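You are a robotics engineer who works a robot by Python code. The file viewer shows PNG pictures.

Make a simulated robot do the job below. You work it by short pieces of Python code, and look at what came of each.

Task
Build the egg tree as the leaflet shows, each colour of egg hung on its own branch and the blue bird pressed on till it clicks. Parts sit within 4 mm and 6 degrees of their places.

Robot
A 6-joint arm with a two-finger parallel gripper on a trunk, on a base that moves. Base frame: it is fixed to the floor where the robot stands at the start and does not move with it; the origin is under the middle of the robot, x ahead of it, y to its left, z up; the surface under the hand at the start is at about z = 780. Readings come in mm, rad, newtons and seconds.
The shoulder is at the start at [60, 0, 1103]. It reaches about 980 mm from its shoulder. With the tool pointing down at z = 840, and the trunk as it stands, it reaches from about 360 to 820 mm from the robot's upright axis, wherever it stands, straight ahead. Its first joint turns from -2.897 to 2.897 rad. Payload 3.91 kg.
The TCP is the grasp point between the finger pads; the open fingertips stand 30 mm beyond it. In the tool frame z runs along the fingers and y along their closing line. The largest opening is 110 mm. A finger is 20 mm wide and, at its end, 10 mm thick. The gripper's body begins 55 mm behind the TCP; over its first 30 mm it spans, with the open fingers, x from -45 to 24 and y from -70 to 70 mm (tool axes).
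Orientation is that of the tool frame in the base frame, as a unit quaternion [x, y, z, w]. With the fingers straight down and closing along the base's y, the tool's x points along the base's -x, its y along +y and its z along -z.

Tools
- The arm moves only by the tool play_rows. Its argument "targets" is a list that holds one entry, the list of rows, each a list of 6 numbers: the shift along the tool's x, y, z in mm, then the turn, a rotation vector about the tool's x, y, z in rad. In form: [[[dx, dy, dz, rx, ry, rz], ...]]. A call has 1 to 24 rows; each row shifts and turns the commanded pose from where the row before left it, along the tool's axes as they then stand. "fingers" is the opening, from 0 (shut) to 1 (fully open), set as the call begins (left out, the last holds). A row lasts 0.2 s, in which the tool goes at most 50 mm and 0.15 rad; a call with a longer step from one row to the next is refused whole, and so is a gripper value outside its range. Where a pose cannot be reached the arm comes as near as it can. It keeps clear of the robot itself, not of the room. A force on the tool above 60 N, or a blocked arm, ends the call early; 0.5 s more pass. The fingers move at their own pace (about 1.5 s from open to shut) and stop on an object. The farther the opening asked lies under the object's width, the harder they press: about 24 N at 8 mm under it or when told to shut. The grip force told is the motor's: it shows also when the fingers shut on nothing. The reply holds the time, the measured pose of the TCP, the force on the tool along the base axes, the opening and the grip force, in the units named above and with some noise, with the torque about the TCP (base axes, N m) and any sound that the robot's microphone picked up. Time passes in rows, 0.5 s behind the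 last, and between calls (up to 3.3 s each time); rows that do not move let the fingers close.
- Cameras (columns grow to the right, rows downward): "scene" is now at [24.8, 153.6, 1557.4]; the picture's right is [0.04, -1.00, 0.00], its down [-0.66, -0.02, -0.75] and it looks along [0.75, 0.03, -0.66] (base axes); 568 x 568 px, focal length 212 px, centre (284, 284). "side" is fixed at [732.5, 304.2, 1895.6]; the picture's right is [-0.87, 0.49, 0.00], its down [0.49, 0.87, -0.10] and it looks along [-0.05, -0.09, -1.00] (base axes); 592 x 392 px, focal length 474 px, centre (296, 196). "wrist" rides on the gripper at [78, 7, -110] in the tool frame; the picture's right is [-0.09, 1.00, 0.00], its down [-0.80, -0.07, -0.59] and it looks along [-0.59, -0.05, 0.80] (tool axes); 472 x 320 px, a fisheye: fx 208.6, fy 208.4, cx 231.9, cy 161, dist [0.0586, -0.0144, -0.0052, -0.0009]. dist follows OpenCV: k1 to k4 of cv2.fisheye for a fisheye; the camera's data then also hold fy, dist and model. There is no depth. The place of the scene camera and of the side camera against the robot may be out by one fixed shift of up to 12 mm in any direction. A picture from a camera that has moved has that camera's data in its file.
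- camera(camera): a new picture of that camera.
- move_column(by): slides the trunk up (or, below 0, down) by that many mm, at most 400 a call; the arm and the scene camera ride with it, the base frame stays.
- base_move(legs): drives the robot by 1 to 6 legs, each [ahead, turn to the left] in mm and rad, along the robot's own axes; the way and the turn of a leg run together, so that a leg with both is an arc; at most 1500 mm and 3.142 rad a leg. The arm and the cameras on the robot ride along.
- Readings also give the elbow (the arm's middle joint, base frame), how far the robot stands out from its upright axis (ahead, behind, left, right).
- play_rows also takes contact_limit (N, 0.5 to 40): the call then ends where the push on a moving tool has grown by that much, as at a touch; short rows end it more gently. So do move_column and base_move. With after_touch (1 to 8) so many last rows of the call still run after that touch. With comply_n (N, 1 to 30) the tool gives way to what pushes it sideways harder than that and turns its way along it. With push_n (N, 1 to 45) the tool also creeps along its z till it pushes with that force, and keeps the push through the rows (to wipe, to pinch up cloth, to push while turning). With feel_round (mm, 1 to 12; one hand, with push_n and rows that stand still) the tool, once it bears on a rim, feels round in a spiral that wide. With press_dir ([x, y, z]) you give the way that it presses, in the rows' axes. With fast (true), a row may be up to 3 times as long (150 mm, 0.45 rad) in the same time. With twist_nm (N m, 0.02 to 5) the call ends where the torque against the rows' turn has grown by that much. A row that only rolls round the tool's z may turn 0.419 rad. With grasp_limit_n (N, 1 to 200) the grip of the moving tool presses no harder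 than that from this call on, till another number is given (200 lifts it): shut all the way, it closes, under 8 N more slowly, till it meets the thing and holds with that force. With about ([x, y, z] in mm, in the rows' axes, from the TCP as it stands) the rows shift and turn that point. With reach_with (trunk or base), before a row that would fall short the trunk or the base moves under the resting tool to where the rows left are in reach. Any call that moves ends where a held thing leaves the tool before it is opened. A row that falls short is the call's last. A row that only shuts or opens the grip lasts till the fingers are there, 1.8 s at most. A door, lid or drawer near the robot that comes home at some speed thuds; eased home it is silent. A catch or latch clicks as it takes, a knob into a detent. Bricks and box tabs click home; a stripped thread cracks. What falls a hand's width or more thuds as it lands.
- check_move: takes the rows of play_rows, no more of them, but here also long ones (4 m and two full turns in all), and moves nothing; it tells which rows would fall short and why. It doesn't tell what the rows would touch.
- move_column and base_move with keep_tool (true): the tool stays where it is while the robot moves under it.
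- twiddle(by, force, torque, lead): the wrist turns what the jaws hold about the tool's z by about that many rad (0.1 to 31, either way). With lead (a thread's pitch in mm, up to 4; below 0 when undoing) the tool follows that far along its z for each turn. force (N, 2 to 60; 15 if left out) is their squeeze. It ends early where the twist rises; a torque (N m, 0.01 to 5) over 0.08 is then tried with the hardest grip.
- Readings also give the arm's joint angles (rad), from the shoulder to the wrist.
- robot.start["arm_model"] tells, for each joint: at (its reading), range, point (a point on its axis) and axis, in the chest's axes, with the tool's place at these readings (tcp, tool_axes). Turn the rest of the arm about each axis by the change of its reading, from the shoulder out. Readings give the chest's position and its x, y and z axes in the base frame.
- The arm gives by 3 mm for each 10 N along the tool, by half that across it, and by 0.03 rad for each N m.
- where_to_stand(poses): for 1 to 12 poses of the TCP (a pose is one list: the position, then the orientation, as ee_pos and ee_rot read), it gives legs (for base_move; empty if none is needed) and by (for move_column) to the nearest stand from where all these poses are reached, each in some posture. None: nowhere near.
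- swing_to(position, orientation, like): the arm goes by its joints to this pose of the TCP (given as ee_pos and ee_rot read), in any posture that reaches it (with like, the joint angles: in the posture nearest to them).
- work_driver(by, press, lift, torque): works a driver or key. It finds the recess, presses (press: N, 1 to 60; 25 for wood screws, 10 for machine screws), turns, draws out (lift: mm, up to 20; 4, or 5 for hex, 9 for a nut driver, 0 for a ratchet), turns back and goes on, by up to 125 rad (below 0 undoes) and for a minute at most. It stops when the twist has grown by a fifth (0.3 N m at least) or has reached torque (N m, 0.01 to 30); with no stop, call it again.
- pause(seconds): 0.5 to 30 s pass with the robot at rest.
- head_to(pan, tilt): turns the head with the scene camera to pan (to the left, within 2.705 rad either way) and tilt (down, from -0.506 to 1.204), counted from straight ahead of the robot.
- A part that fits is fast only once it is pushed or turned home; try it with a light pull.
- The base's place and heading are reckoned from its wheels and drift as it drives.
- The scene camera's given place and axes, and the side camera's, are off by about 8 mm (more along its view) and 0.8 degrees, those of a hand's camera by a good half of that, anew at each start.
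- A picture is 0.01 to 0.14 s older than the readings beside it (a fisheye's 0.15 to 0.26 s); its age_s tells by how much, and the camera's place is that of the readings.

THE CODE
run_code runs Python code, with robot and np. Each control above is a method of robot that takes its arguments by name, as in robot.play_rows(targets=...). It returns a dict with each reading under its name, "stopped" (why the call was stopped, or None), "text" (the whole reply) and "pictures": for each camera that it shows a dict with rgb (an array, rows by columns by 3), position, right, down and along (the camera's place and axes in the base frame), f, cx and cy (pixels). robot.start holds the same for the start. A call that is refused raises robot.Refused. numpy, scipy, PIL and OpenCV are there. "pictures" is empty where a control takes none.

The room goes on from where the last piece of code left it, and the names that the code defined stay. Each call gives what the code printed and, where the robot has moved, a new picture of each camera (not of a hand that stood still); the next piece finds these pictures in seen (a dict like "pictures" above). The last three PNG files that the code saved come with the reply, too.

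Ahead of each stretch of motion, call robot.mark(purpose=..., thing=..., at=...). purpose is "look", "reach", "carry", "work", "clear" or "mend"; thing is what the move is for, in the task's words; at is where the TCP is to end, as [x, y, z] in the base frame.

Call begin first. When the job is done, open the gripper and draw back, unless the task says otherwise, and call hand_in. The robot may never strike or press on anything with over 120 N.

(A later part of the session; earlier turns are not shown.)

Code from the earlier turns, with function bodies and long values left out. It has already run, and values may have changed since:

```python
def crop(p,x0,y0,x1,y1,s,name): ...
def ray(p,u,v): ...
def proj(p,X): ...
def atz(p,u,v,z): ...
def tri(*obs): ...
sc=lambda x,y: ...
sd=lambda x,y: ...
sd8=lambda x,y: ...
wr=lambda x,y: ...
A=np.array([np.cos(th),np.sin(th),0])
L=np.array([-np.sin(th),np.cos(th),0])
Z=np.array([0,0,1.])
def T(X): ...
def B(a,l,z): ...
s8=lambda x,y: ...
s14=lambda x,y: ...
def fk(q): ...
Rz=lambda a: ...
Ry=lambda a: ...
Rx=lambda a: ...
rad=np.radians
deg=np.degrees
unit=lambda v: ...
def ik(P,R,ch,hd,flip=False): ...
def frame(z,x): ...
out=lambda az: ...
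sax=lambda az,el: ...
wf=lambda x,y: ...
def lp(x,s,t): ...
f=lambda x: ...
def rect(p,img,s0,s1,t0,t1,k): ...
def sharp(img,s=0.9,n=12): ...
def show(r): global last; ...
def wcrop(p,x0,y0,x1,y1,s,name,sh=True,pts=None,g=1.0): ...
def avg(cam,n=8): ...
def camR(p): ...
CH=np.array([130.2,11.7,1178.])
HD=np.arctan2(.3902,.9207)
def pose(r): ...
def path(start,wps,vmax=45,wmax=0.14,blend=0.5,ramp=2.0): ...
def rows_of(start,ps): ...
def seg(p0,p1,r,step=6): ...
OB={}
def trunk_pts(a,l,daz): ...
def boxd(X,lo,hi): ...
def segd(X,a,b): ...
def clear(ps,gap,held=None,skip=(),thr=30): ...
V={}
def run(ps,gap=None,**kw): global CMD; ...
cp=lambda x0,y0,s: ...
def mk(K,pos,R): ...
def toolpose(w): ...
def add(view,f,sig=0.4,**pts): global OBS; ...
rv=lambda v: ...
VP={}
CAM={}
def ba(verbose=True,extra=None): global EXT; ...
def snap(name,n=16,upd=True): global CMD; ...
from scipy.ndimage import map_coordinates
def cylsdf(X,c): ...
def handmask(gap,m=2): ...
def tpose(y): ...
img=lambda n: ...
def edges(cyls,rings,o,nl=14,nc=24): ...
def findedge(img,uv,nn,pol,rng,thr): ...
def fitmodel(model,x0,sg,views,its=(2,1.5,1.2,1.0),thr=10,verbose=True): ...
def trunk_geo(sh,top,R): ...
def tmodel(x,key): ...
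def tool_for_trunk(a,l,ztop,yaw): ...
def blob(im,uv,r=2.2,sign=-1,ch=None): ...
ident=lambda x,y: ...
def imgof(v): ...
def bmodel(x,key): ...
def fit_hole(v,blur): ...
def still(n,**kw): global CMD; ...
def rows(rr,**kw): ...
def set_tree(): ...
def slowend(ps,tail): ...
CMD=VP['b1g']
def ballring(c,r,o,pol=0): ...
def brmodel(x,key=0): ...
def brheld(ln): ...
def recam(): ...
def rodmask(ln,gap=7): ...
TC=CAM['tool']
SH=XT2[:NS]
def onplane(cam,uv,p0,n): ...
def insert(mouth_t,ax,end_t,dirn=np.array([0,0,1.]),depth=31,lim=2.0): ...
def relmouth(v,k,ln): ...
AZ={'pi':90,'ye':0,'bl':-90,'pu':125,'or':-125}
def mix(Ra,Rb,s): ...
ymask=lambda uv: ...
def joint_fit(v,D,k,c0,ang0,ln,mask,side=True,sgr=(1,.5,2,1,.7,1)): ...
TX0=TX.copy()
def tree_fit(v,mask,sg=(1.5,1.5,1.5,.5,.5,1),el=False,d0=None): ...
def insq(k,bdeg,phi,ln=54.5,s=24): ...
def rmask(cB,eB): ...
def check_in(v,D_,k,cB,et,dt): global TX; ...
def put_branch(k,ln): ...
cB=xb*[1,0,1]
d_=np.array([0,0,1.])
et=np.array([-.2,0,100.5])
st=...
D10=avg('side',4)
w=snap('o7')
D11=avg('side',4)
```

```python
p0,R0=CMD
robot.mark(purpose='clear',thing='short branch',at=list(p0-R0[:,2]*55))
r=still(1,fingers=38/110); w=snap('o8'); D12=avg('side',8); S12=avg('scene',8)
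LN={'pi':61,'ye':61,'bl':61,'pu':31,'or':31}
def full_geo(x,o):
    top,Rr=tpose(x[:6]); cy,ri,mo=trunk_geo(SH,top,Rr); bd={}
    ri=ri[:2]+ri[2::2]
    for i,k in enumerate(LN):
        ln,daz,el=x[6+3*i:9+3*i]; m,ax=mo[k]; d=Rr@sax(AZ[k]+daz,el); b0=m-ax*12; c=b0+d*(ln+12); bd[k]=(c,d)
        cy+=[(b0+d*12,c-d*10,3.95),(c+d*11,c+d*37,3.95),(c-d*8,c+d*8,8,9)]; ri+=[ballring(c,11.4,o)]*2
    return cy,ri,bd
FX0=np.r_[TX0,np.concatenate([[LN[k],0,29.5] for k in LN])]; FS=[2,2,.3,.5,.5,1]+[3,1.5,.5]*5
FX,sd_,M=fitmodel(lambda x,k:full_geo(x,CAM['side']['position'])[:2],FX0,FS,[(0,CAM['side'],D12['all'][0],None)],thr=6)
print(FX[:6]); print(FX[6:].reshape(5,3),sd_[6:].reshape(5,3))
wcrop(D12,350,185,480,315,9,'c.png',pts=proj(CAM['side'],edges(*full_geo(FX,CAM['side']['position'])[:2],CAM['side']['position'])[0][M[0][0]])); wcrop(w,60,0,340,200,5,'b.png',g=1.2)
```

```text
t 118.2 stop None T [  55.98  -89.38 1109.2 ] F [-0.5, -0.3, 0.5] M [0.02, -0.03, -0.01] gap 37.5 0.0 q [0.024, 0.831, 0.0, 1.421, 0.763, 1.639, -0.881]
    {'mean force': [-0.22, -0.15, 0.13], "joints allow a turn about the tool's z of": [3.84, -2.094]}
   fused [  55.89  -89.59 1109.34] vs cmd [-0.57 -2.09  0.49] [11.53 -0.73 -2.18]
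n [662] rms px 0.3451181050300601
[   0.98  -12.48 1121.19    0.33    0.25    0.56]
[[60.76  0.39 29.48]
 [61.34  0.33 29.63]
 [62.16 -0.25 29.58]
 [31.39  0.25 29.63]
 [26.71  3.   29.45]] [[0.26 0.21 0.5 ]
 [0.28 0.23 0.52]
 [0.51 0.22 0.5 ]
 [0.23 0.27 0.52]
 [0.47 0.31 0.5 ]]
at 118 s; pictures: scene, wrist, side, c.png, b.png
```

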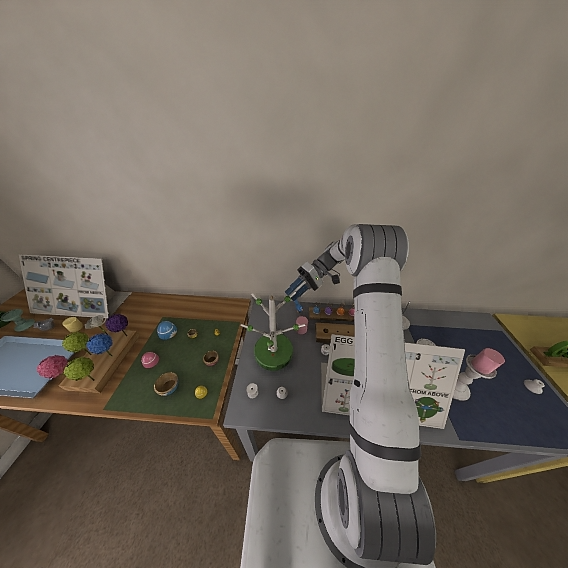

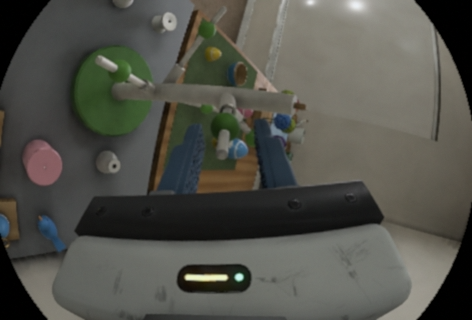

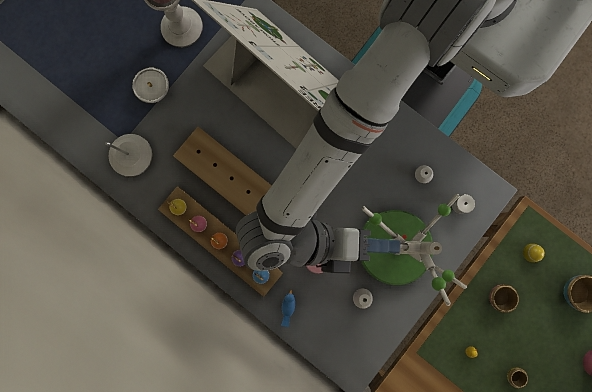

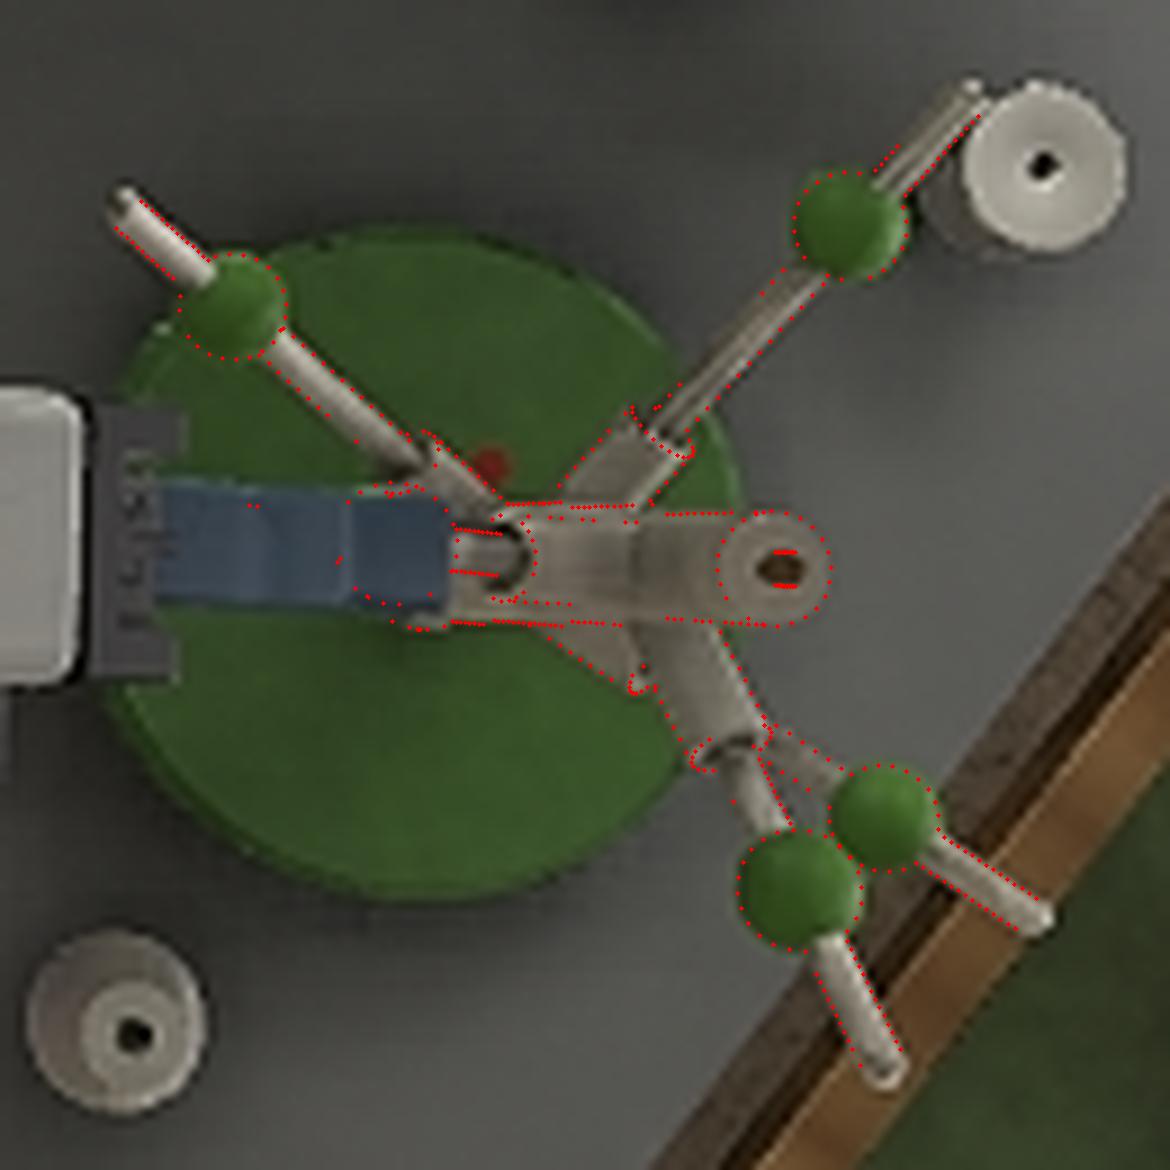

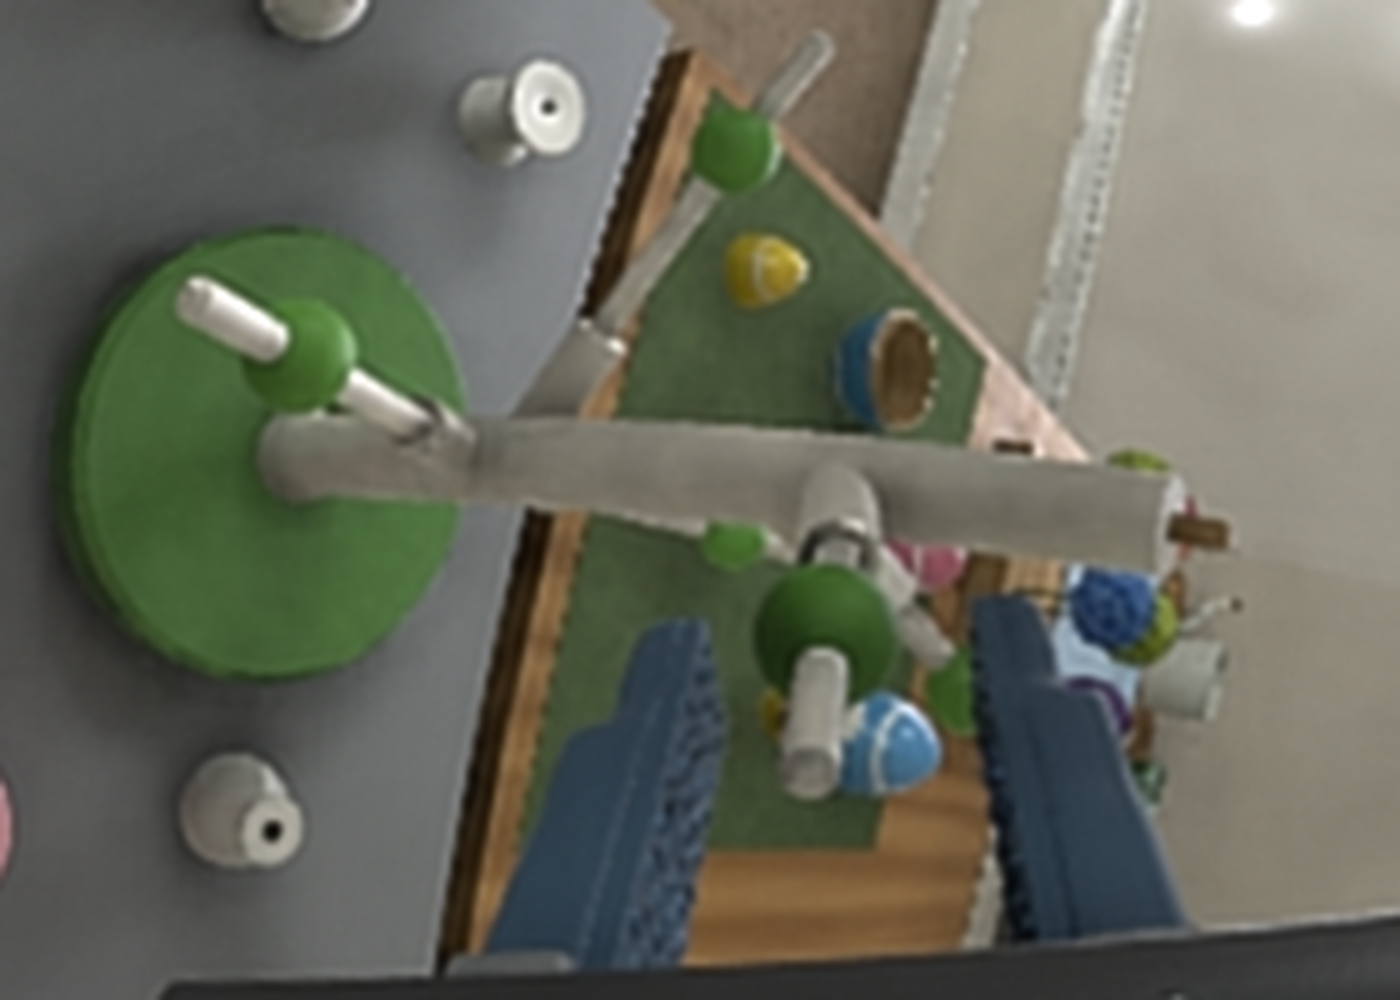

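```python
f3=cp(0,0,3); f8=cp(165,100,8); fs=cp(155,130,8)
RO={'ye':[('b3g',f3(985,495)),('t0',f8(411,661)),('side',fs(140,600))],
    'pi':[('b4g',f3(1107,461)),('b3g',f3(1094,418)),('b2g',f3(1074,458)),('t0',f8(592,650)),('side',fs(309,745))],
    'or':[('b4g',f3(1196,313)),('b3g',f3(1243,303)),('b2g',f3(1115,286)),('t0',f8(771,644)),('side',fs(483,889))],
    'pu':[('b4g',f3(1259,180)),('b2g',f3(1142,80)),('b5g',f3(1221,641)),('t0',f8(950,636)),('side',fs(653,1029))],
    'bl':[('b5g',f3(1304,619)),('t0',f8(1120,622)),('side',fs(831,1174)),('y4',cp(100,20,5)(520,66))]}
RC={}
for k,o in RO.items():
    X,e=tri(*[(CAM[v],*uv) for v,uv in o]); RC[k]=X; print(k,T(X),e)
def ring_pts(c,n,r,N=40):
    e1=unit(np.cross(n,Z)); e2=np.cross(n,e1); t=np.arange(N)[:,None]*2*np.pi/N; return c+r*(np.cos(t)*e1+np.sin(t)*e2)
pts=[]
for k in('or','pi'):
    pts+=[ring_pts(RC[k],Rz(rad(-1))@A,14),ring_pts(RC[k]-Z*50,Z,19),RC[k]-Z*np.arange(0,80,10)[:,None]]
wcrop(V['b3g'],315,20,445,165,8,'a.png',g=1.3,pts=proj(CAM['b3g'],np.vstack(pts)))
wcrop(V['y4'],190,15,245,50,20,'b.png',g=1.2,pts=proj(CAM['y4'],RC['bl']-Z*np.arange(0,80,10)[:,None]))
```

```text
ye [ 234.53 -459.96  859.46] [0.7, 0.4, 1.0]
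pi [ 235.86 -399.33  857.6 ] [1.3, 1.6, 1.5, 0.7, 1.9]
or [ 237.26 -337.77  857.46] [1.2, 1.9, 1.7, 0.7, 1.9]
pu [ 238.37 -275.99  856.98] [1.1, 1.4, 0.5, 1.6, 0.8]
bl [ 239.56 -213.66  857.6 ] [0.2, 0.5, 0.6, 0.8]
code6:4: RuntimeWarning: invalid value encountered in divide
  rad=np.radians; deg=np.degrees; unit=lambda v:np.asarray(v,float)/np.linalg.norm(v)
Traceback (most recent call last):
  File "code80", line 16, in <module>
    wcrop(V['b3g'],315,20,445,165,8,'a.png',g=1.3,pts=proj(CAM['b3g'],np.vstack(pts)))
    ~~~~~^^^^^^^^^^^^^^^^^^^^^^^^^^^^^^^^^^^^^^^^^^^^^^^^^^^^^^^^^^^^^^^^^^^^^^^^^^^^^
  File "code9", line 8, in wcrop
    for u,v in np.reshape(pts,(-1,2)): cv2.circle(I,(int(round((u+.5-x0)*s)),int(round((v+.5-y0)*s))),2,(255,0,0),-1)
                                                         ~~~~~^^^^^^^^^^^^^
ValueError: cannot convert float NaN to integer
at 118 s; pictures: none, as the robot has not moved
```

```python
def ring_pts(c,n,r,N=40):
    e1=unit(np.cross(n,[.1,.9,.3])); e2=np.cross(n,e1); t=np.arange(N)[:,None]*2*np.pi/N; return c+r*(np.cos(t)*e1+np.sin(t)*e2)
AE=Rz(rad(-1.1))@A; LE=Rz(rad(-1.1))@L
pts=[]
for k,uv in(('or',f3(1243,303)),('pi',f3(1094,418))):
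    o,d=ray(CAM['b3g'],*uv); c=o+d*((RC[k]-o)@d)
    pts+=[ring_pts(c,AE,14),ring_pts(c-Z*54,Z,19),c-Z*np.arange(0,90,10)[:,None]]
wcrop(V['b3g'],315,20,445,165,8,'a.png',g=1.3,pts=proj(CAM['b3g'],np.vstack(pts)))
wcrop(V['y4'],190,15,245,50,20,'b.png',g=1.2,pts=proj(CAM['y4'],RC['bl']-Z*np.arange(0,90,10)[:,None]))
```

```text
at 118 s; pictures: a.png, b.png
```

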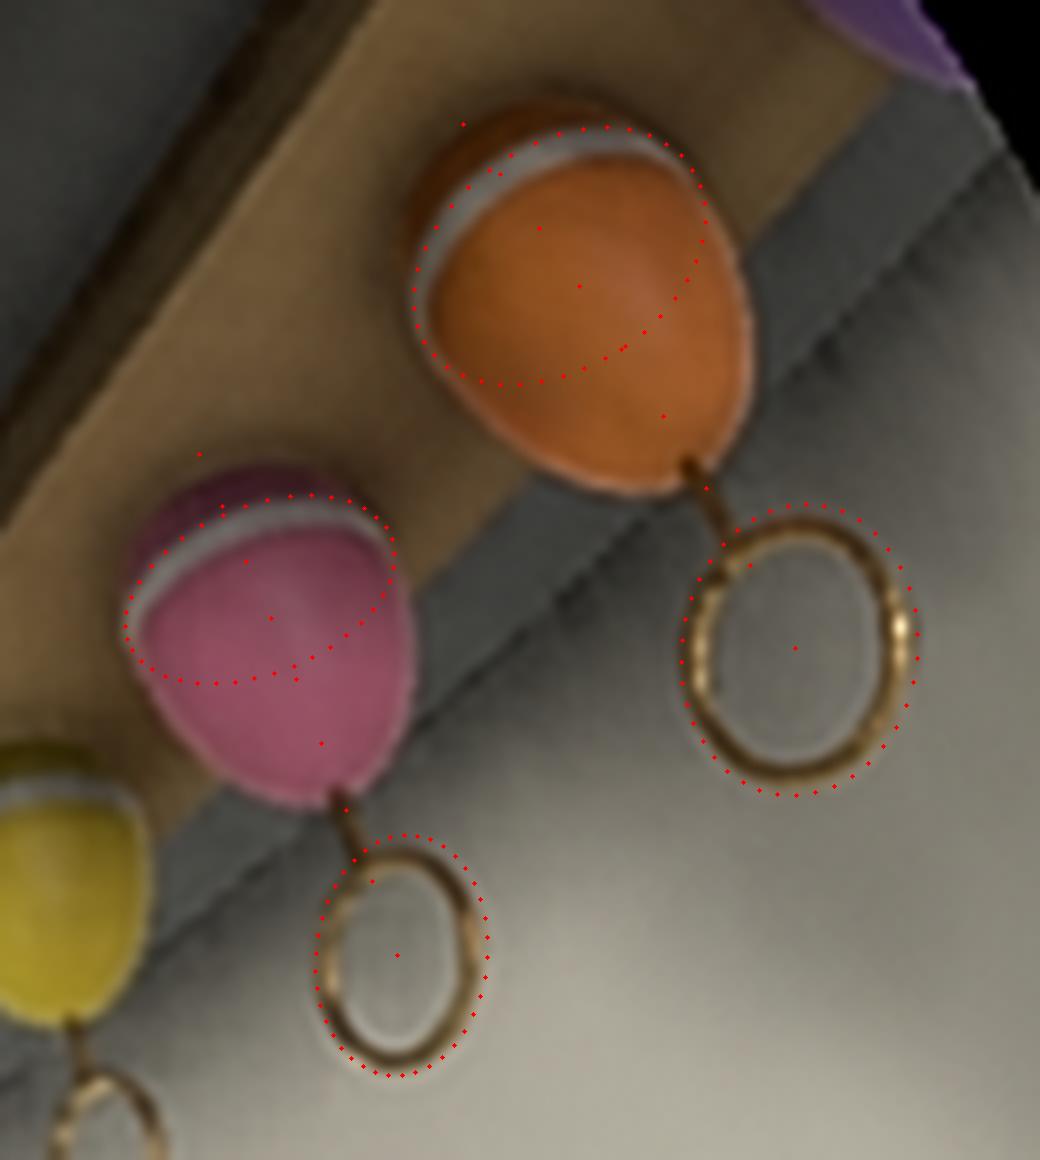

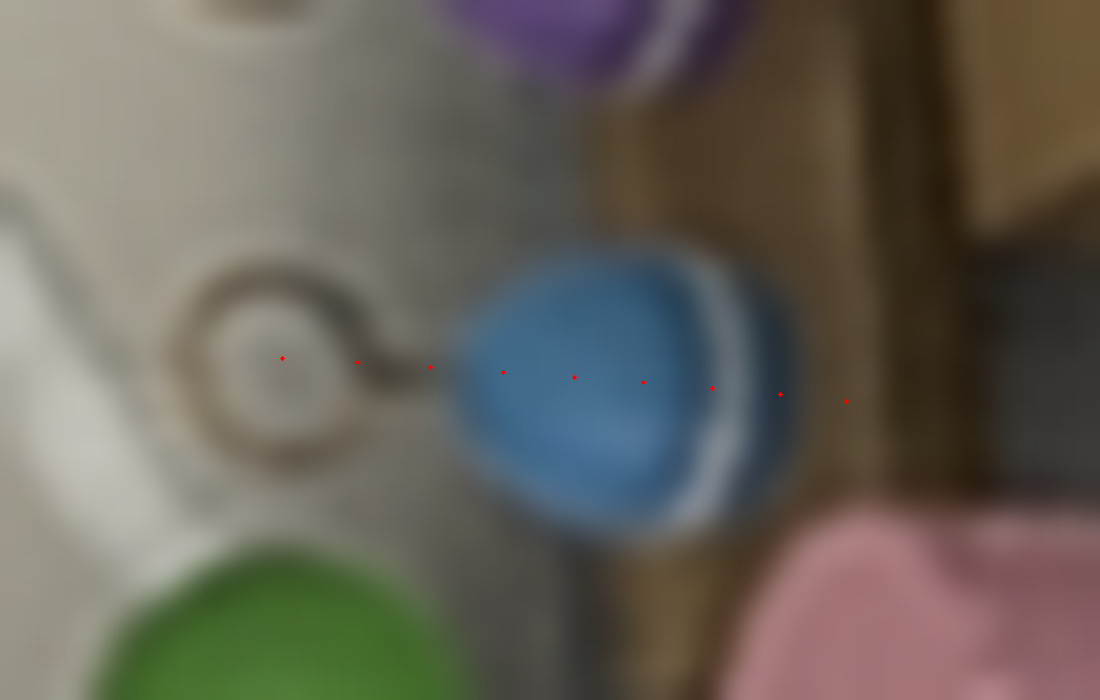

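```python
FX[-3:]=[31.4,0,29.5]; TX=FX[:6].copy(); TX0=TX.copy(); MO=set_tree(); BD=full_geo(FX,CAM['side']['position'])[2]
def set_branches():
    for k,(c,d) in BD.items(): OB['B'+k]=np.vstack([seg(MO[k][0],c+d*37,4,4),[[*c,11.5]]])
set_branches()
for k in RC: RC[k][2]=857.6; OB['e'+k]=np.vstack([[[*(RC[k]-52*Z),19],[*(RC[k]-37*Z),15]],np.c_[ring_pts(RC[k],AE,12.4,16),np.full(16,1.5)]])
OB['rack']=np.array([[*B(a,l,812),0] for a in range(64,158,10) for l in range(-545,-200,10)]+[[*B(a,l,795),0] for a in range(203,278,6) for l in range(-497,-174,6)])
OB['bird']=np.array([[*B(232,-135,820),12],[*B(250,-122,812),17],[*B(285,-102,825),12]])
GA=rad(15); RE=frame(-Z,-AE)@Ry(-GA); cE=np.array([0,0,25.3]); uE=-np.array([np.sin(GA),0,np.cos(GA)])
def eggheld(cE,uE): return np.vstack([[[*cE,19],[*(cE+15*uE),15]],np.c_[ring_pts(cE+52*uE,np.array([uE[2],0,-uE[0]]),12.4,20),np.full(20,1.4)]])
def hangpose(k,s,drop,cE=cE,uE=uE,BDk=None):
    c,d=BD[k] if BDk is None else BDk; o=unit(d*[1,1,0]); R=frame(-Z,o)@Ry(-np.arctan2(-uE[0],-uE[2]))
    return c+d*s-Z*drop-R@(cE+52*uE),R
for k in('bl','pi','ye','or','pu'):
    print(k,'pick',ik(RC[k]-52*Z-RE@cE,RE,CH,HD)[0],'hang',ik(*hangpose(k,54,1),CH,HD)[0],ik(*hangpose(k,11,5),CH,HD)[0])
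    clear([hangpose(k,54,1),hangpose(k,30,1.5),hangpose(k,11,5)],38,eggheld(cE,uE),thr=40)
```

```text
bl pick [-0.01  1.2   1.24 -0.02  0.44  0.06] hang [-0.02  0.64  2.01  0.52  0.55 -2.01] [-0.1   0.7   2.    0.58  0.49 -2.  ]
rows 3 near: {('leaflet', 'body'): (17, 0), ('Bbl', 'finger'): (11, 2), ('Bbl', 'body'): (3, 2), ('Bbl', 'held'): (1, 2), ('Bbl', 'wrist'): (38, 2), ('Bor', 'body'): (34, 2), ('Bor', 'wrist'): (38, 2)}
  joint margin [2.76 1.36 0.56 2.28 1.46 0.99] max step [0.04 0.03 0.01 0.03 0.03 0.01] min q5 0.49
pi pick [ 0.27  1.24  1.14  0.13  0.51 -0.34] hang [-0.7   0.93  1.45 -0.24  0.95  2.44] [-0.65  0.93  1.54 -0.27  0.86  2.44]
rows 3 near: {('Bpi', 'finger'): (11, 2), ('Bpi', 'body'): (3, 2), ('Bpi', 'held'): (1, 2), ('Bpi', 'wrist'): (38, 2), ('Bpu', 'body'): (34, 2), ('Bpu', 'wrist'): (39, 2)}
  joint margin [2.16 1.13 1.02 2.59 1.05 0.56] max step [0.03 0.   0.05 0.02 0.05 0.01] min q5 0.86
ye pick [ 0.36  1.29  1.04  0.15  0.57 -0.45] hang [-0.64  0.42  2.4  -0.98  0.19  1.6 ] [-0.58  0.53  2.31 -1.06  0.16  1.63]
rows 3 near: {('Bye', 'finger'): (11, 2), ('Bye', 'body'): (3, 2), ('Bye', 'held'): (1, 2), ('Bye', 'wrist'): (38, 2)}
  joint margin [2.22 1.53 0.16 1.8  1.82 1.38] max step [0.03 0.06 0.05 0.05 0.01 0.03] min q5 0.16
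or pick [ 0.18  1.22  1.2   0.09  0.46 -0.22] hang [-0.11  0.63  1.61  0.27  1.04 -2.21] [-0.17  0.63  1.69  0.29  0.95 -2.19]
rows 3 near: {('Bor', 'finger'): (11, 2), ('Bor', 'body'): (3, 2), ('Bor', 'held'): (1, 2), ('trunk', 'held'): (21, 2), ('trunk', 'finger'): (32, 2), ('Bor', 'wrist'): (38, 2)}
  joint margin [2.69 1.43 0.87 2.57 0.96 0.79] max step [0.03 0.   0.05 0.01 0.05 0.01] min q5 0.95
pu pick [ 0.09  1.2   1.24  0.03  0.44 -0.09] hang [-0.54  0.87  1.2  -0.11  1.31  2.77] [-0.52  0.82  1.39 -0.12  1.18  2.77]
rows 3 near: {('Bpu', 'finger'): (11, 2), ('Bpu', 'body'): (3, 2), ('Bpu', 'held'): (1, 2), ('trunk', 'held'): (20, 2), ('trunk', 'finger'): (32, 2), ('Bpu', 'wrist'): (38, 2)}
  joint margin [2.32 1.19 1.17 2.75 0.7  0.23] max step [0.01 0.03 0.1  0.01 0.07 0.  ] min q5 1.18
at 118 s; pictures: none, as the robot has not moved
```

```python
GA=rad(22); RE=frame(-Z,-AE)@Ry(-GA); cE=np.array([0,0,26.]); uE=-np.array([np.sin(GA),0,np.cos(GA)])
def hangpose(k,s,drop,cE,uE,BDk=None,lean=15):
    c,d=BD[k] if BDk is None else BDk; o=unit(d*[1,1,0]); R=frame(-Z,o)@Ry(-rad(lean))
    return c+d*s-Z*drop-R@(cE+52*uE),R
clear([hangpose('bl',54,1,cE,uE),hangpose('bl',11,4.5,cE,uE)],38,eggheld(cE,uE),thr=30)
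gE=RC['bl']-52*Z-RE@cE; hov=gE-RE[:,2]*16; p0,R0=CMD
psA=path(CMD,[(p0+R0@[0,-3,-62],R0),(hov-RE[:,2]*110,RE),(hov,RE)],vmax=45,wmax=.148,ramp=2.5); clear(psA,52,thr=50); clear([(gE,RE)],52,thr=50)
print([ (R0.T@(q[0]-p0)).round(1) for q in psA[:4]])
```

```text
rows 2 near: {('leaflet', 'body'): (13, 0), ('Bbl', 'finger'): (14, 1), ('Bbl', 'held'): (2, 1), ('Bbl', 'body'): (6, 1)}
  joint margin [2.78 1.36 0.56 2.29 1.46 0.98] max step [0.08 0.06 0.01 0.06 0.06 0.01] min q5 0.49
rows 16 near: {('trunk', 'finger'): (47, 0), ('Bor', 'finger'): (15, 0), ('ebl', 'finger'): (10, 15), ('epu', 'finger'): (9, 15), ('rack', 'finger'): (18, 15), ('bird', 'finger'): (29, 15), ('table', 'finger'): (33, 15), ('candle', 'body'): (33, 15), ('ebl', 'body'): (36, 15), ('epu', 'body'): (36, 15), ('candle', 'cam'): (48, 15)}
  joint margin [2.76 0.93 0.94 2.1  0.32 2.13] max step [0.03 0.09 0.08 0.2  0.17 0.23] min q5 0.23
rows 1 near: {('table', 'finger'): (18, 0), ('candle', 'body'): (29, 0), ('candle', 'cam'): (35, 0), ('ebl', 'finger'): (7, 0), ('ebl', 'body'): (20, 0), ('epu', 'finger'): (6, 0), ('epu', 'body'): (20, 0), ('rack', 'finger'): (3, 0), ('bird', 'finger'): (27, 0)}
  joint margin [2.85 0.89 1.21 2.8  1.78 2.9 ] max step  min q5 0.23
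[array([ 0. , -0.4, -8.5]), array([ -0.2,  -3. , -30.6]), array([ -1.7, -13.8, -53. ]), array([ -4.5, -33.1, -62.3])]
at 118 s; pictures: none, as the robot has not moved
```

```python
robot.mark(purpose='reach',thing='blue egg',at=list(gE))
r=run(psA+[psA[-1]]*2,52); w=snap('e1'); D12=avg('side',8)
def eggpts(c,u): return np.vstack([ring_pts(c,u,19.2,30),ring_pts(c+52*u,np.array([u[2],0,-u[0]]),12.4,20),c+u*np.array([0,30,35,40])[:,None]])
def eggfit(v,c0,gap,sg=(3,3,2)):
    p,R=VP[v]; o=TC['position']; hm=handmask(gap,1); cv_=proj(TC,c0)[1]
    x,s,M=fitmodel(lambda x,k:([],[ballring(x[:3],x[3],o)]),list(c0)+[19],list(sg)+[.15],[(0,TC,imgof(v),lambda uv:hm(uv)&(uv[:,1]<cv_+8))],its=(6,3,1.5),thr=4); print('egg',x,s,'expected',c0); return x[:3],M
p,R=VP['e1']; c,M=eggfit('e1',R.T@(RC['bl']-52*Z-p),52)
wcrop(w,160,70,300,200,8,'b.png',g=1.4,pts=np.vstack([M[0][1],proj(TC,eggpts(c,R.T@Z))]))
FX,sd_,M=fitmodel(lambda x,k:full_geo(x,CAM['side']['position'])[:2],FX0,FS,[(0,CAM['side'],D12['all'][0],None)],thr=6)
print(FX[:6]); print(FX[6:].reshape(5,3))
wcrop(D12,350,185,480,315,8,'c.png',pts=proj(CAM['side'],edges(*full_geo(FX,CAM['side']['position'])[:2],CAM['side']['position'])[0][M[0][0]]))
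```

```text
t 121.9 stop None T [ 221.47 -212.64  845.8 ] F [0.2, 0.3, 0.7] M [0.05, 0.03, -0.01] gap 52.0 0.1 q [-0.01, 1.124, 0.0, 1.405, -0.066, 0.234, 0.098]
    {'mean force': [0.23, 0.64, -0.39], "joints allow a turn about the tool's z of": [2.967, -3.142]}
   err vs cmd (tool) [ 1.73  0.67 -2.06] [-0.73  5.61 -8.42]
   fused [ 221.92 -211.89  845.09] vs cmd [ 1.6   1.43 -1.23] [-0.91  4.72 -6.58]
n [11] rms px 0.6257921934736997
egg [-2.32 -1.81 32.49 19.09] [0.99 0.22 2.3  0.18] expected [-1.79 -1.48 43.22]
n [702] rms px 0.32428928749644703
[   0.9   -12.52 1121.26    0.35    0.2     0.49]
[[60.71  0.27 29.49]
 [61.15  0.31 29.58]
 [61.95 -0.32 29.54]
 [31.35  0.26 29.65]
 [32.31  0.   29.58]]
at 122 s; pictures: scene, wrist, side, b.png, c.png
```

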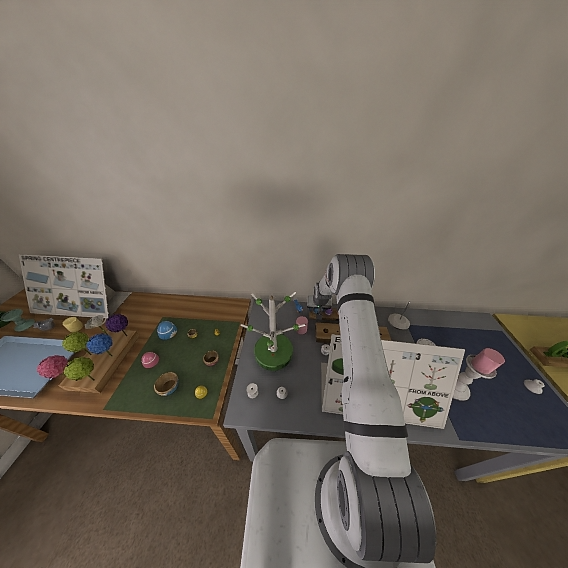

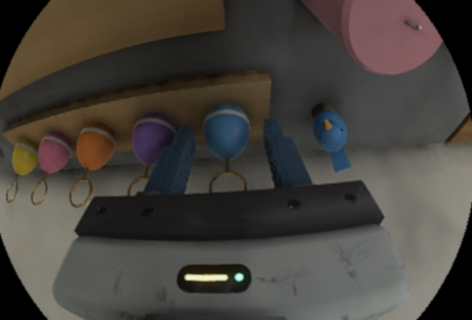

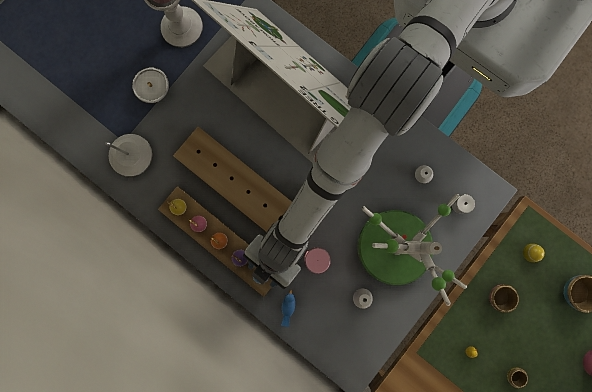

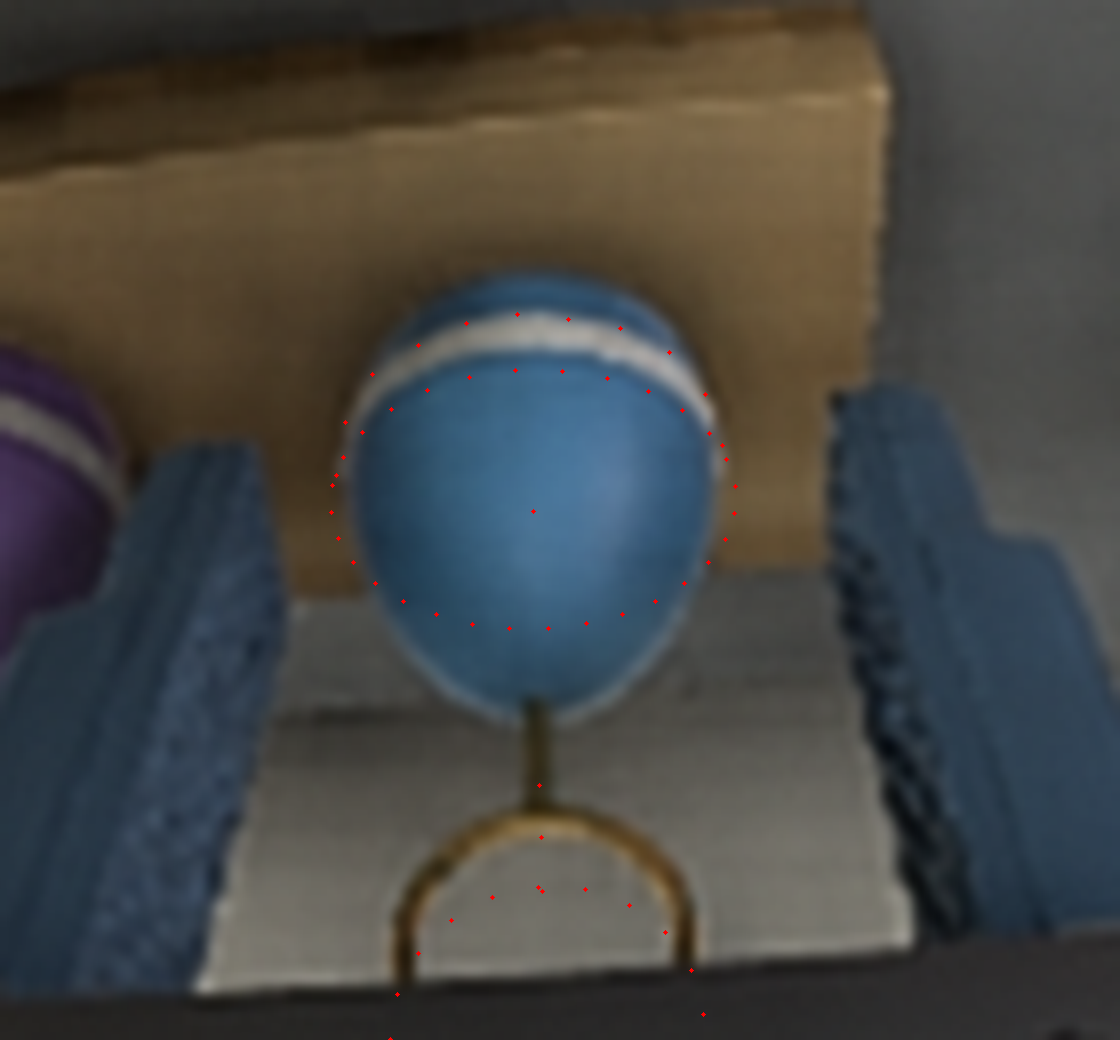

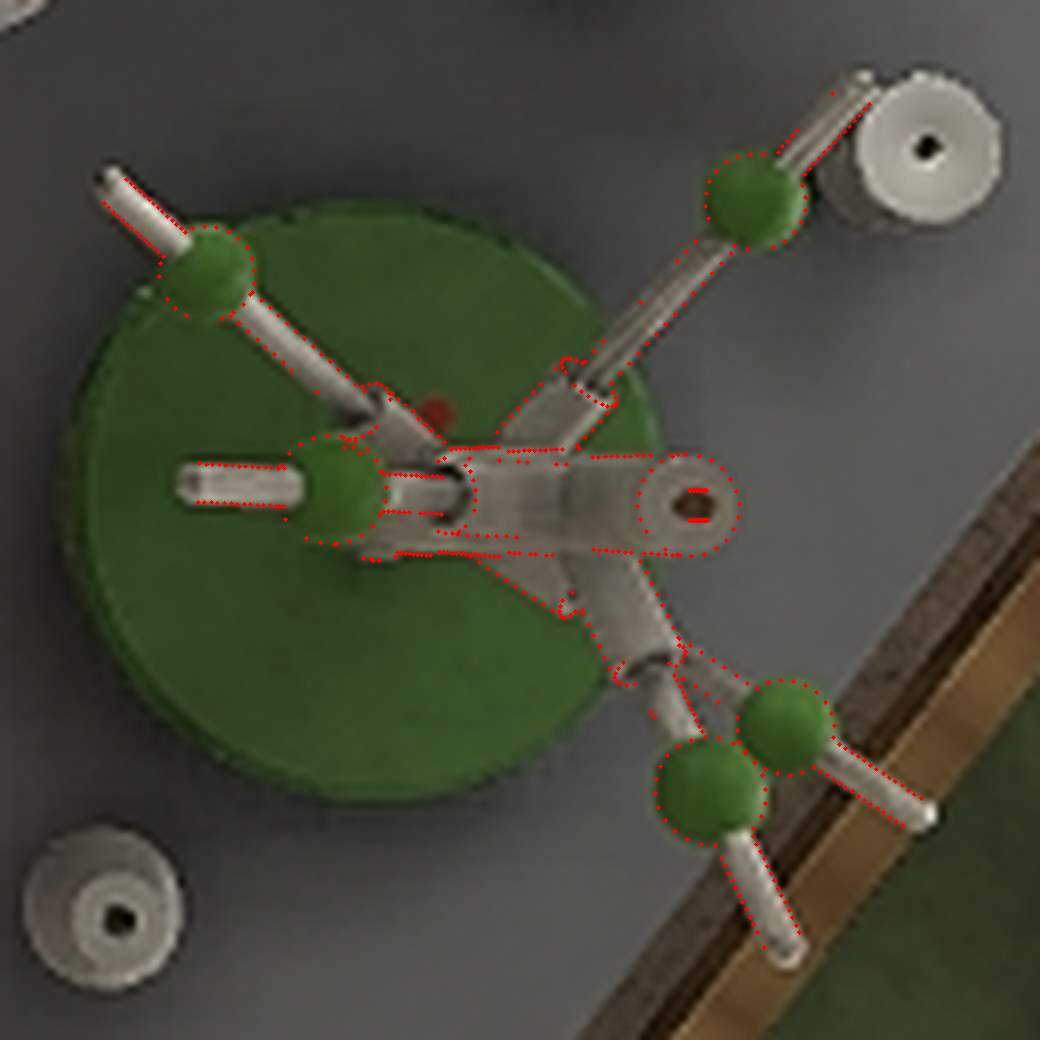

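```python
TX=FX[:6].copy(); TX0=TX.copy(); MO=set_tree(); BD=full_geo(FX,CAM['side']['position'])[2]; set_branches()
def eggfit(v,c0,u0,gap,sg=(3,3,2,1,.3,.7),name='b.png'):
    hm=handmask(gap,1); o=TC['position']; im=imgof(v); g0=deg(np.arctan2(-u0[0],-u0[2]))
    U=lambda g:-np.array([np.sin(rad(g)),0,np.cos(rad(g))])
    # coarse: slide the band over the picture for the whitest match
    wh=im.min(2); bp=ring_pts(np.zeros(3),U(g0),19.2,60); bp=bp[bp[:,0]>5]; best=None
    for dx in np.arange(-6,6.1,.5):
        for dy in np.arange(-6,6.1,.5):
            uv=proj(TC,bp+c0+[dx,dy,dx*.45]); s=map_coordinates(wh,[uv[:,1],uv[:,0]],order=1).mean()
            if best is None or s>best[0]: best=(s,c0+[dx,dy,dx*.45])
    c1=best[1]; vb=proj(TC,c1)[1]; vr=proj(TC,c1+33*U(g0))[1]
    def mdl(x,k):
        c=x[:3]; u=U(x[3]); n=np.array([u[2],0,-u[0]])
        return [],[(c+u*1.9,u,19.2,-1),(c-u*1.9,u,19.2,1),(c+u*1.91,-u,19.2,-1),(c-u*1.91,-u,19.2,1),(c+u*x[5],n,x[4]+1.1,0),(c+u*x[5],n,x[4]-1.1,0)]
    x,s,M=fitmodel(mdl,list(c1)+[g0,12,52],sg,[(0,TC,im,lambda uv:hm(uv)&((uv[:,1]<vb-3)|(uv[:,1]>vr)))],its=(2,1.5,1.2,1),thr=4); print('egg',x,s,'expected',c0)
    wcrop(V[v],160,70,300,200,7,name,g=1.4,pts=proj(TC,edges(*mdl(x,0),o)[0]))
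    return x[:3],U(x[3])
p,R=VP['e1']; c,u=eggfit('e1',R.T@(RC['bl']-52*Z-p),R.T@Z,52)
print(T(onplane(CAM['e1'],cp(160,70,8)(888,90),B(205.5,0,0),AE)))
```

```text
n [59] rms px 0.360326166328735
egg [-3.58 -2.42 44.53 22.83 12.02 52.23] [0.31 0.09 0.97 0.83 0.16 0.39] expected [-1.79 -1.48 43.22]
[ 202.05 -179.48  800.05]
at 122 s; pictures: b.png
```

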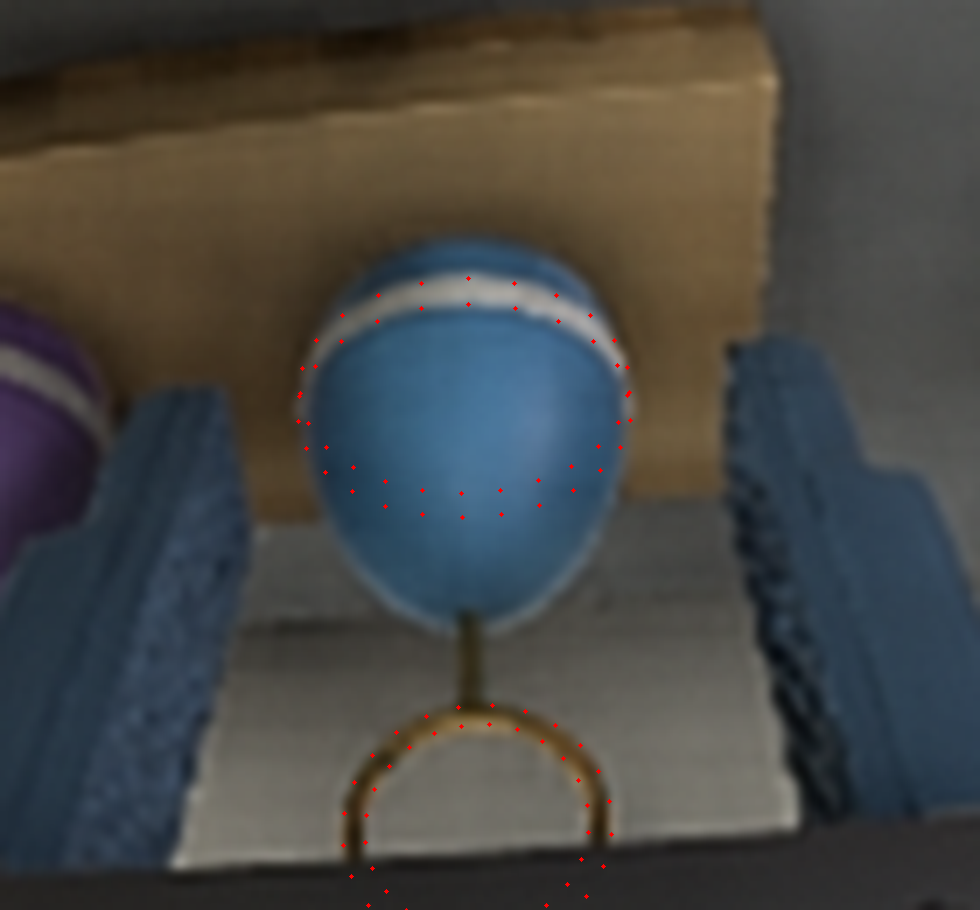

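```python
n_=np.array([u[2],0,-u[0]])
for h in(6,8,10,12,14):
    print(h,[round((onplane(TC,cp(160,70,7)(470,y),c-u*h,u)-c)@n_,1) for y in(103,510)])
```

```text
6 [np.float64(-39.3), np.float64(28.5)]
8 [np.float64(-37.7), np.float64(31.3)]
10 [np.float64(-36.2), np.float64(34.0)]
12 [np.float64(-34.6), np.float64(36.8)]
14 [np.float64(-33.0), np.float64(39.5)]
at 122 s; pictures: none, as the robot has not moved
```

```python
def grip_egg(c,u,name):
    p,R=CMD; d=c-cE
    r=run([(p+R@(d*[min(1,s*1.6),min(1,s*1.6),s]),R) for s in(.25,.55,.82,1)],46,contact_limit=8)
    r=run([CMD],0,grasp_limit_n=12); w=snap(name)
    return eggfit(name,cE.copy(),VP[name][1].T@Z,last['finger_gap'],sg=(2,1,1,.7,.1,.2))
c1,u1=grip_egg(c,u,'e2')
```

```text
t 123.2 stop None T [ 232.46 -213.78  829.2 ] F [0.0, -0.4, -0.2] M [-0.03, 0.0, 0.02] gap 45.6 0.1 q [-0.007, 1.173, 0.0, 1.344, -0.056, 0.246, 0.086]
    {"joints allow a turn about the tool's z of": [2.967, -3.142]}
   err vs cmd (tool) [-0.35  0.7   0.14] [ 0.18  0.89 -1.85]
t 124.2 stop None T [ 233.01 -215.08  830.7 ] F [-1.2, 0.1, 1.2] M [-0.01, -0.01, 0.03] gap 36.0 11.3 q [-0.007, 1.173, 0.0, 1.34, -0.058, 0.25, 0.086]
    {'mean force': [-0.23, -0.05, 0.52], "joints allow a turn about the tool's z of": [2.967, -3.142]}
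   err vs cmd (tool) [-1.43 -0.6  -1.04] [ 0.18  0.89 -1.85]
   fused [ 233.05 -214.32  830.56] vs cmd [-1.41  0.16 -0.9 ] [ 0.32  0.27 -0.47]
n [29] rms px 0.3699377556808958
egg [ 1.97 -0.07 22.67 22.46 11.98 52.09] [0.34 0.15 0.85 0.95 0.1  0.22] expected [ 0.  0. 26.]
at 124 s; pictures: scene, wrist, side, b.png
```

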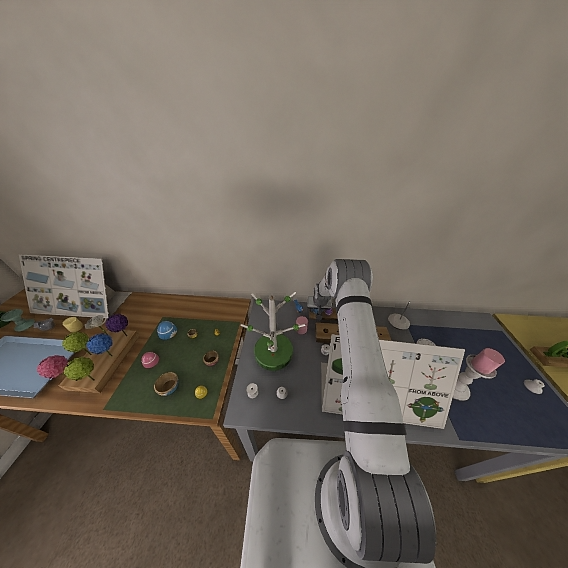

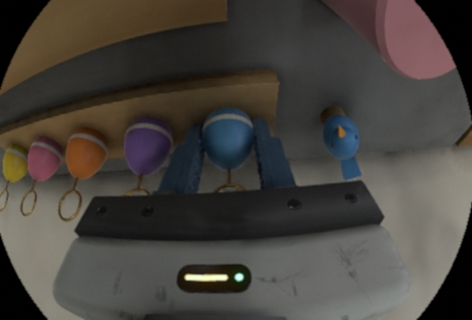

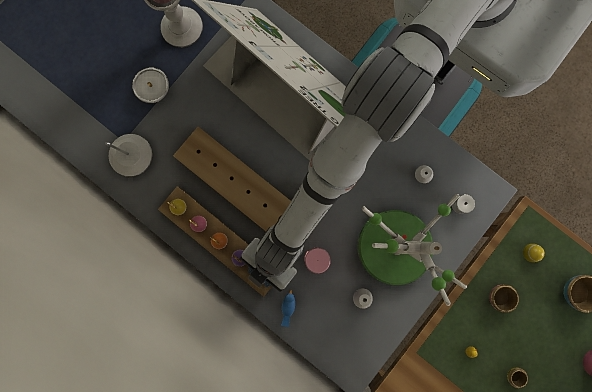

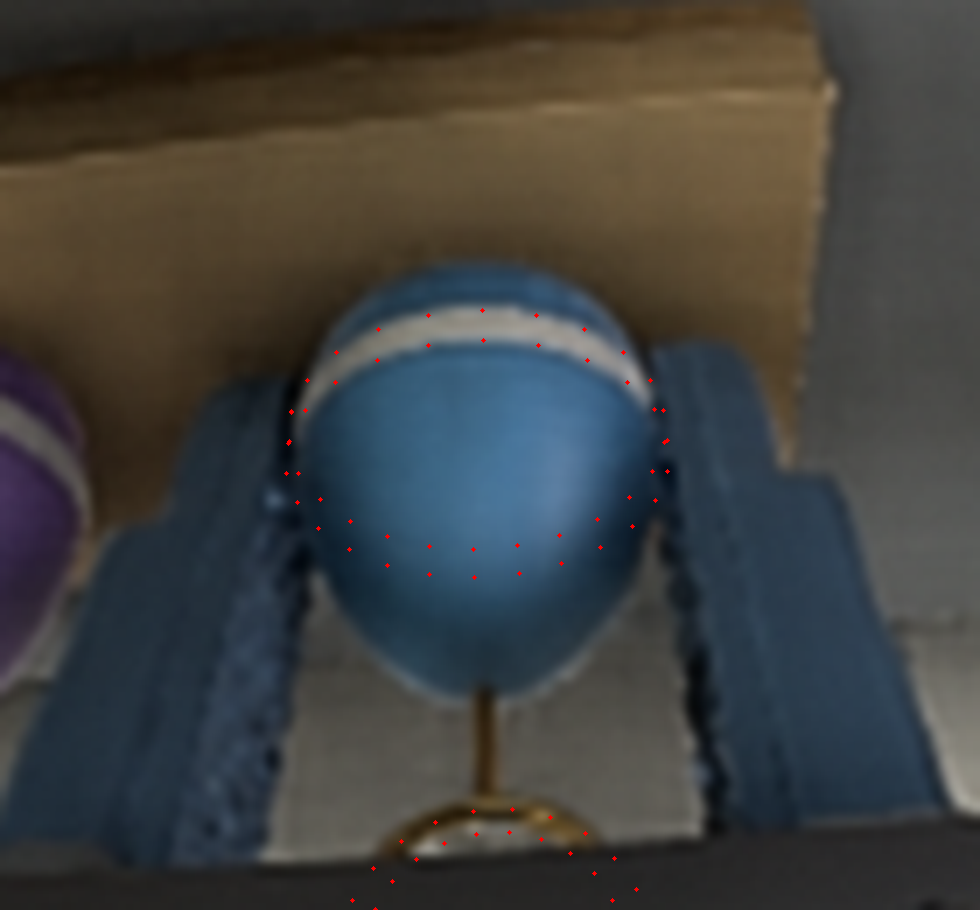

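```python
def egg_in_hand(v,c0,u):
    """refine c0 across the line of sight from the band's front and the ring's bottom"""
    im=imgof(v); n=np.array([-u[2],0,u[0]]); los=unit(c0-TC['position']); pr=unit([los[2],0,-los[0]]); ds=np.arange(-5,5.01,.1)
    bp=ring_pts(np.zeros(3),u,19,120); bp=bp[bp@n>15]; rp=ring_pts(52*u,n,12,120); rp=rp[rp@u<41.5]
    S=lambda P_,g:[map_coordinates(g,proj(TC,P_+c0+d*pr).T[::-1],order=1).mean() for d in ds]
    d1=ds[np.argmax(np.convolve(S(bp,im.min(2)),np.ones(21),'same'))]; d2=ds[np.argmax(S(rp,im[...,0]-im[...,2]))]
    print('band',d1.round(1),'ring',d2.round(1)); return c0+pr*(d1+d2)/2
u1=VP['e2'][1].T@Z; u1[1]=0; c1=egg_in_hand('e2',np.array([1.4,0,26.9]),u1); print(c1,u1)
OB.pop('ebl',None)
def carry_plan(k,c1,u1,mids):
    p,R=CMD; pre=hangpose(k,54,1,c1,u1); pp=hangpose(k,75,0,c1,u1)
    ps=path(CMD,[(p+Z*75,R)]+[(X,mix(R,pre[1],s)) for X,s in mids]+[pp,pre],vmax=45,wmax=.148,ramp=2); clear(ps,38,eggheld(c1,u1),thr=45); return ps
psB=carry_plan('bl',c1,u1,[(B(110,-185,990),.85)])
```

```text
band -1.2 ring -1.9
[ 0.04  0.   26.16] [-0.37  0.   -0.93]
rows 16 near: {('table', 'finger'): (30, 0), ('table', 'held'): (19, 0), ('candle', 'body'): (38, 0), ('candle', 'cam'): (44, 0), ('epu', 'finger'): (13, 0), ('epu', 'body'): (30, 0), ('epu', 'held'): (25, 0), ('rack', 'finger'): (15, 0), ('rack', 'held'): (3, 0), ('bird', 'finger'): (37, 0), ('Bbl', 'finger'): (24, 15), ('leaflet', 'body'): (13, 15), ('Bbl', 'held'): (12, 15), ('Bbl', 'body'): (40, 15)}
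  joint margin [2.82 0.91 0.56 2.34 1.35 0.98] max step [0.02 0.07 0.12 0.13 0.05 0.27] min q5 0.26
at 124 s; pictures: none, as the robot has not moved
```

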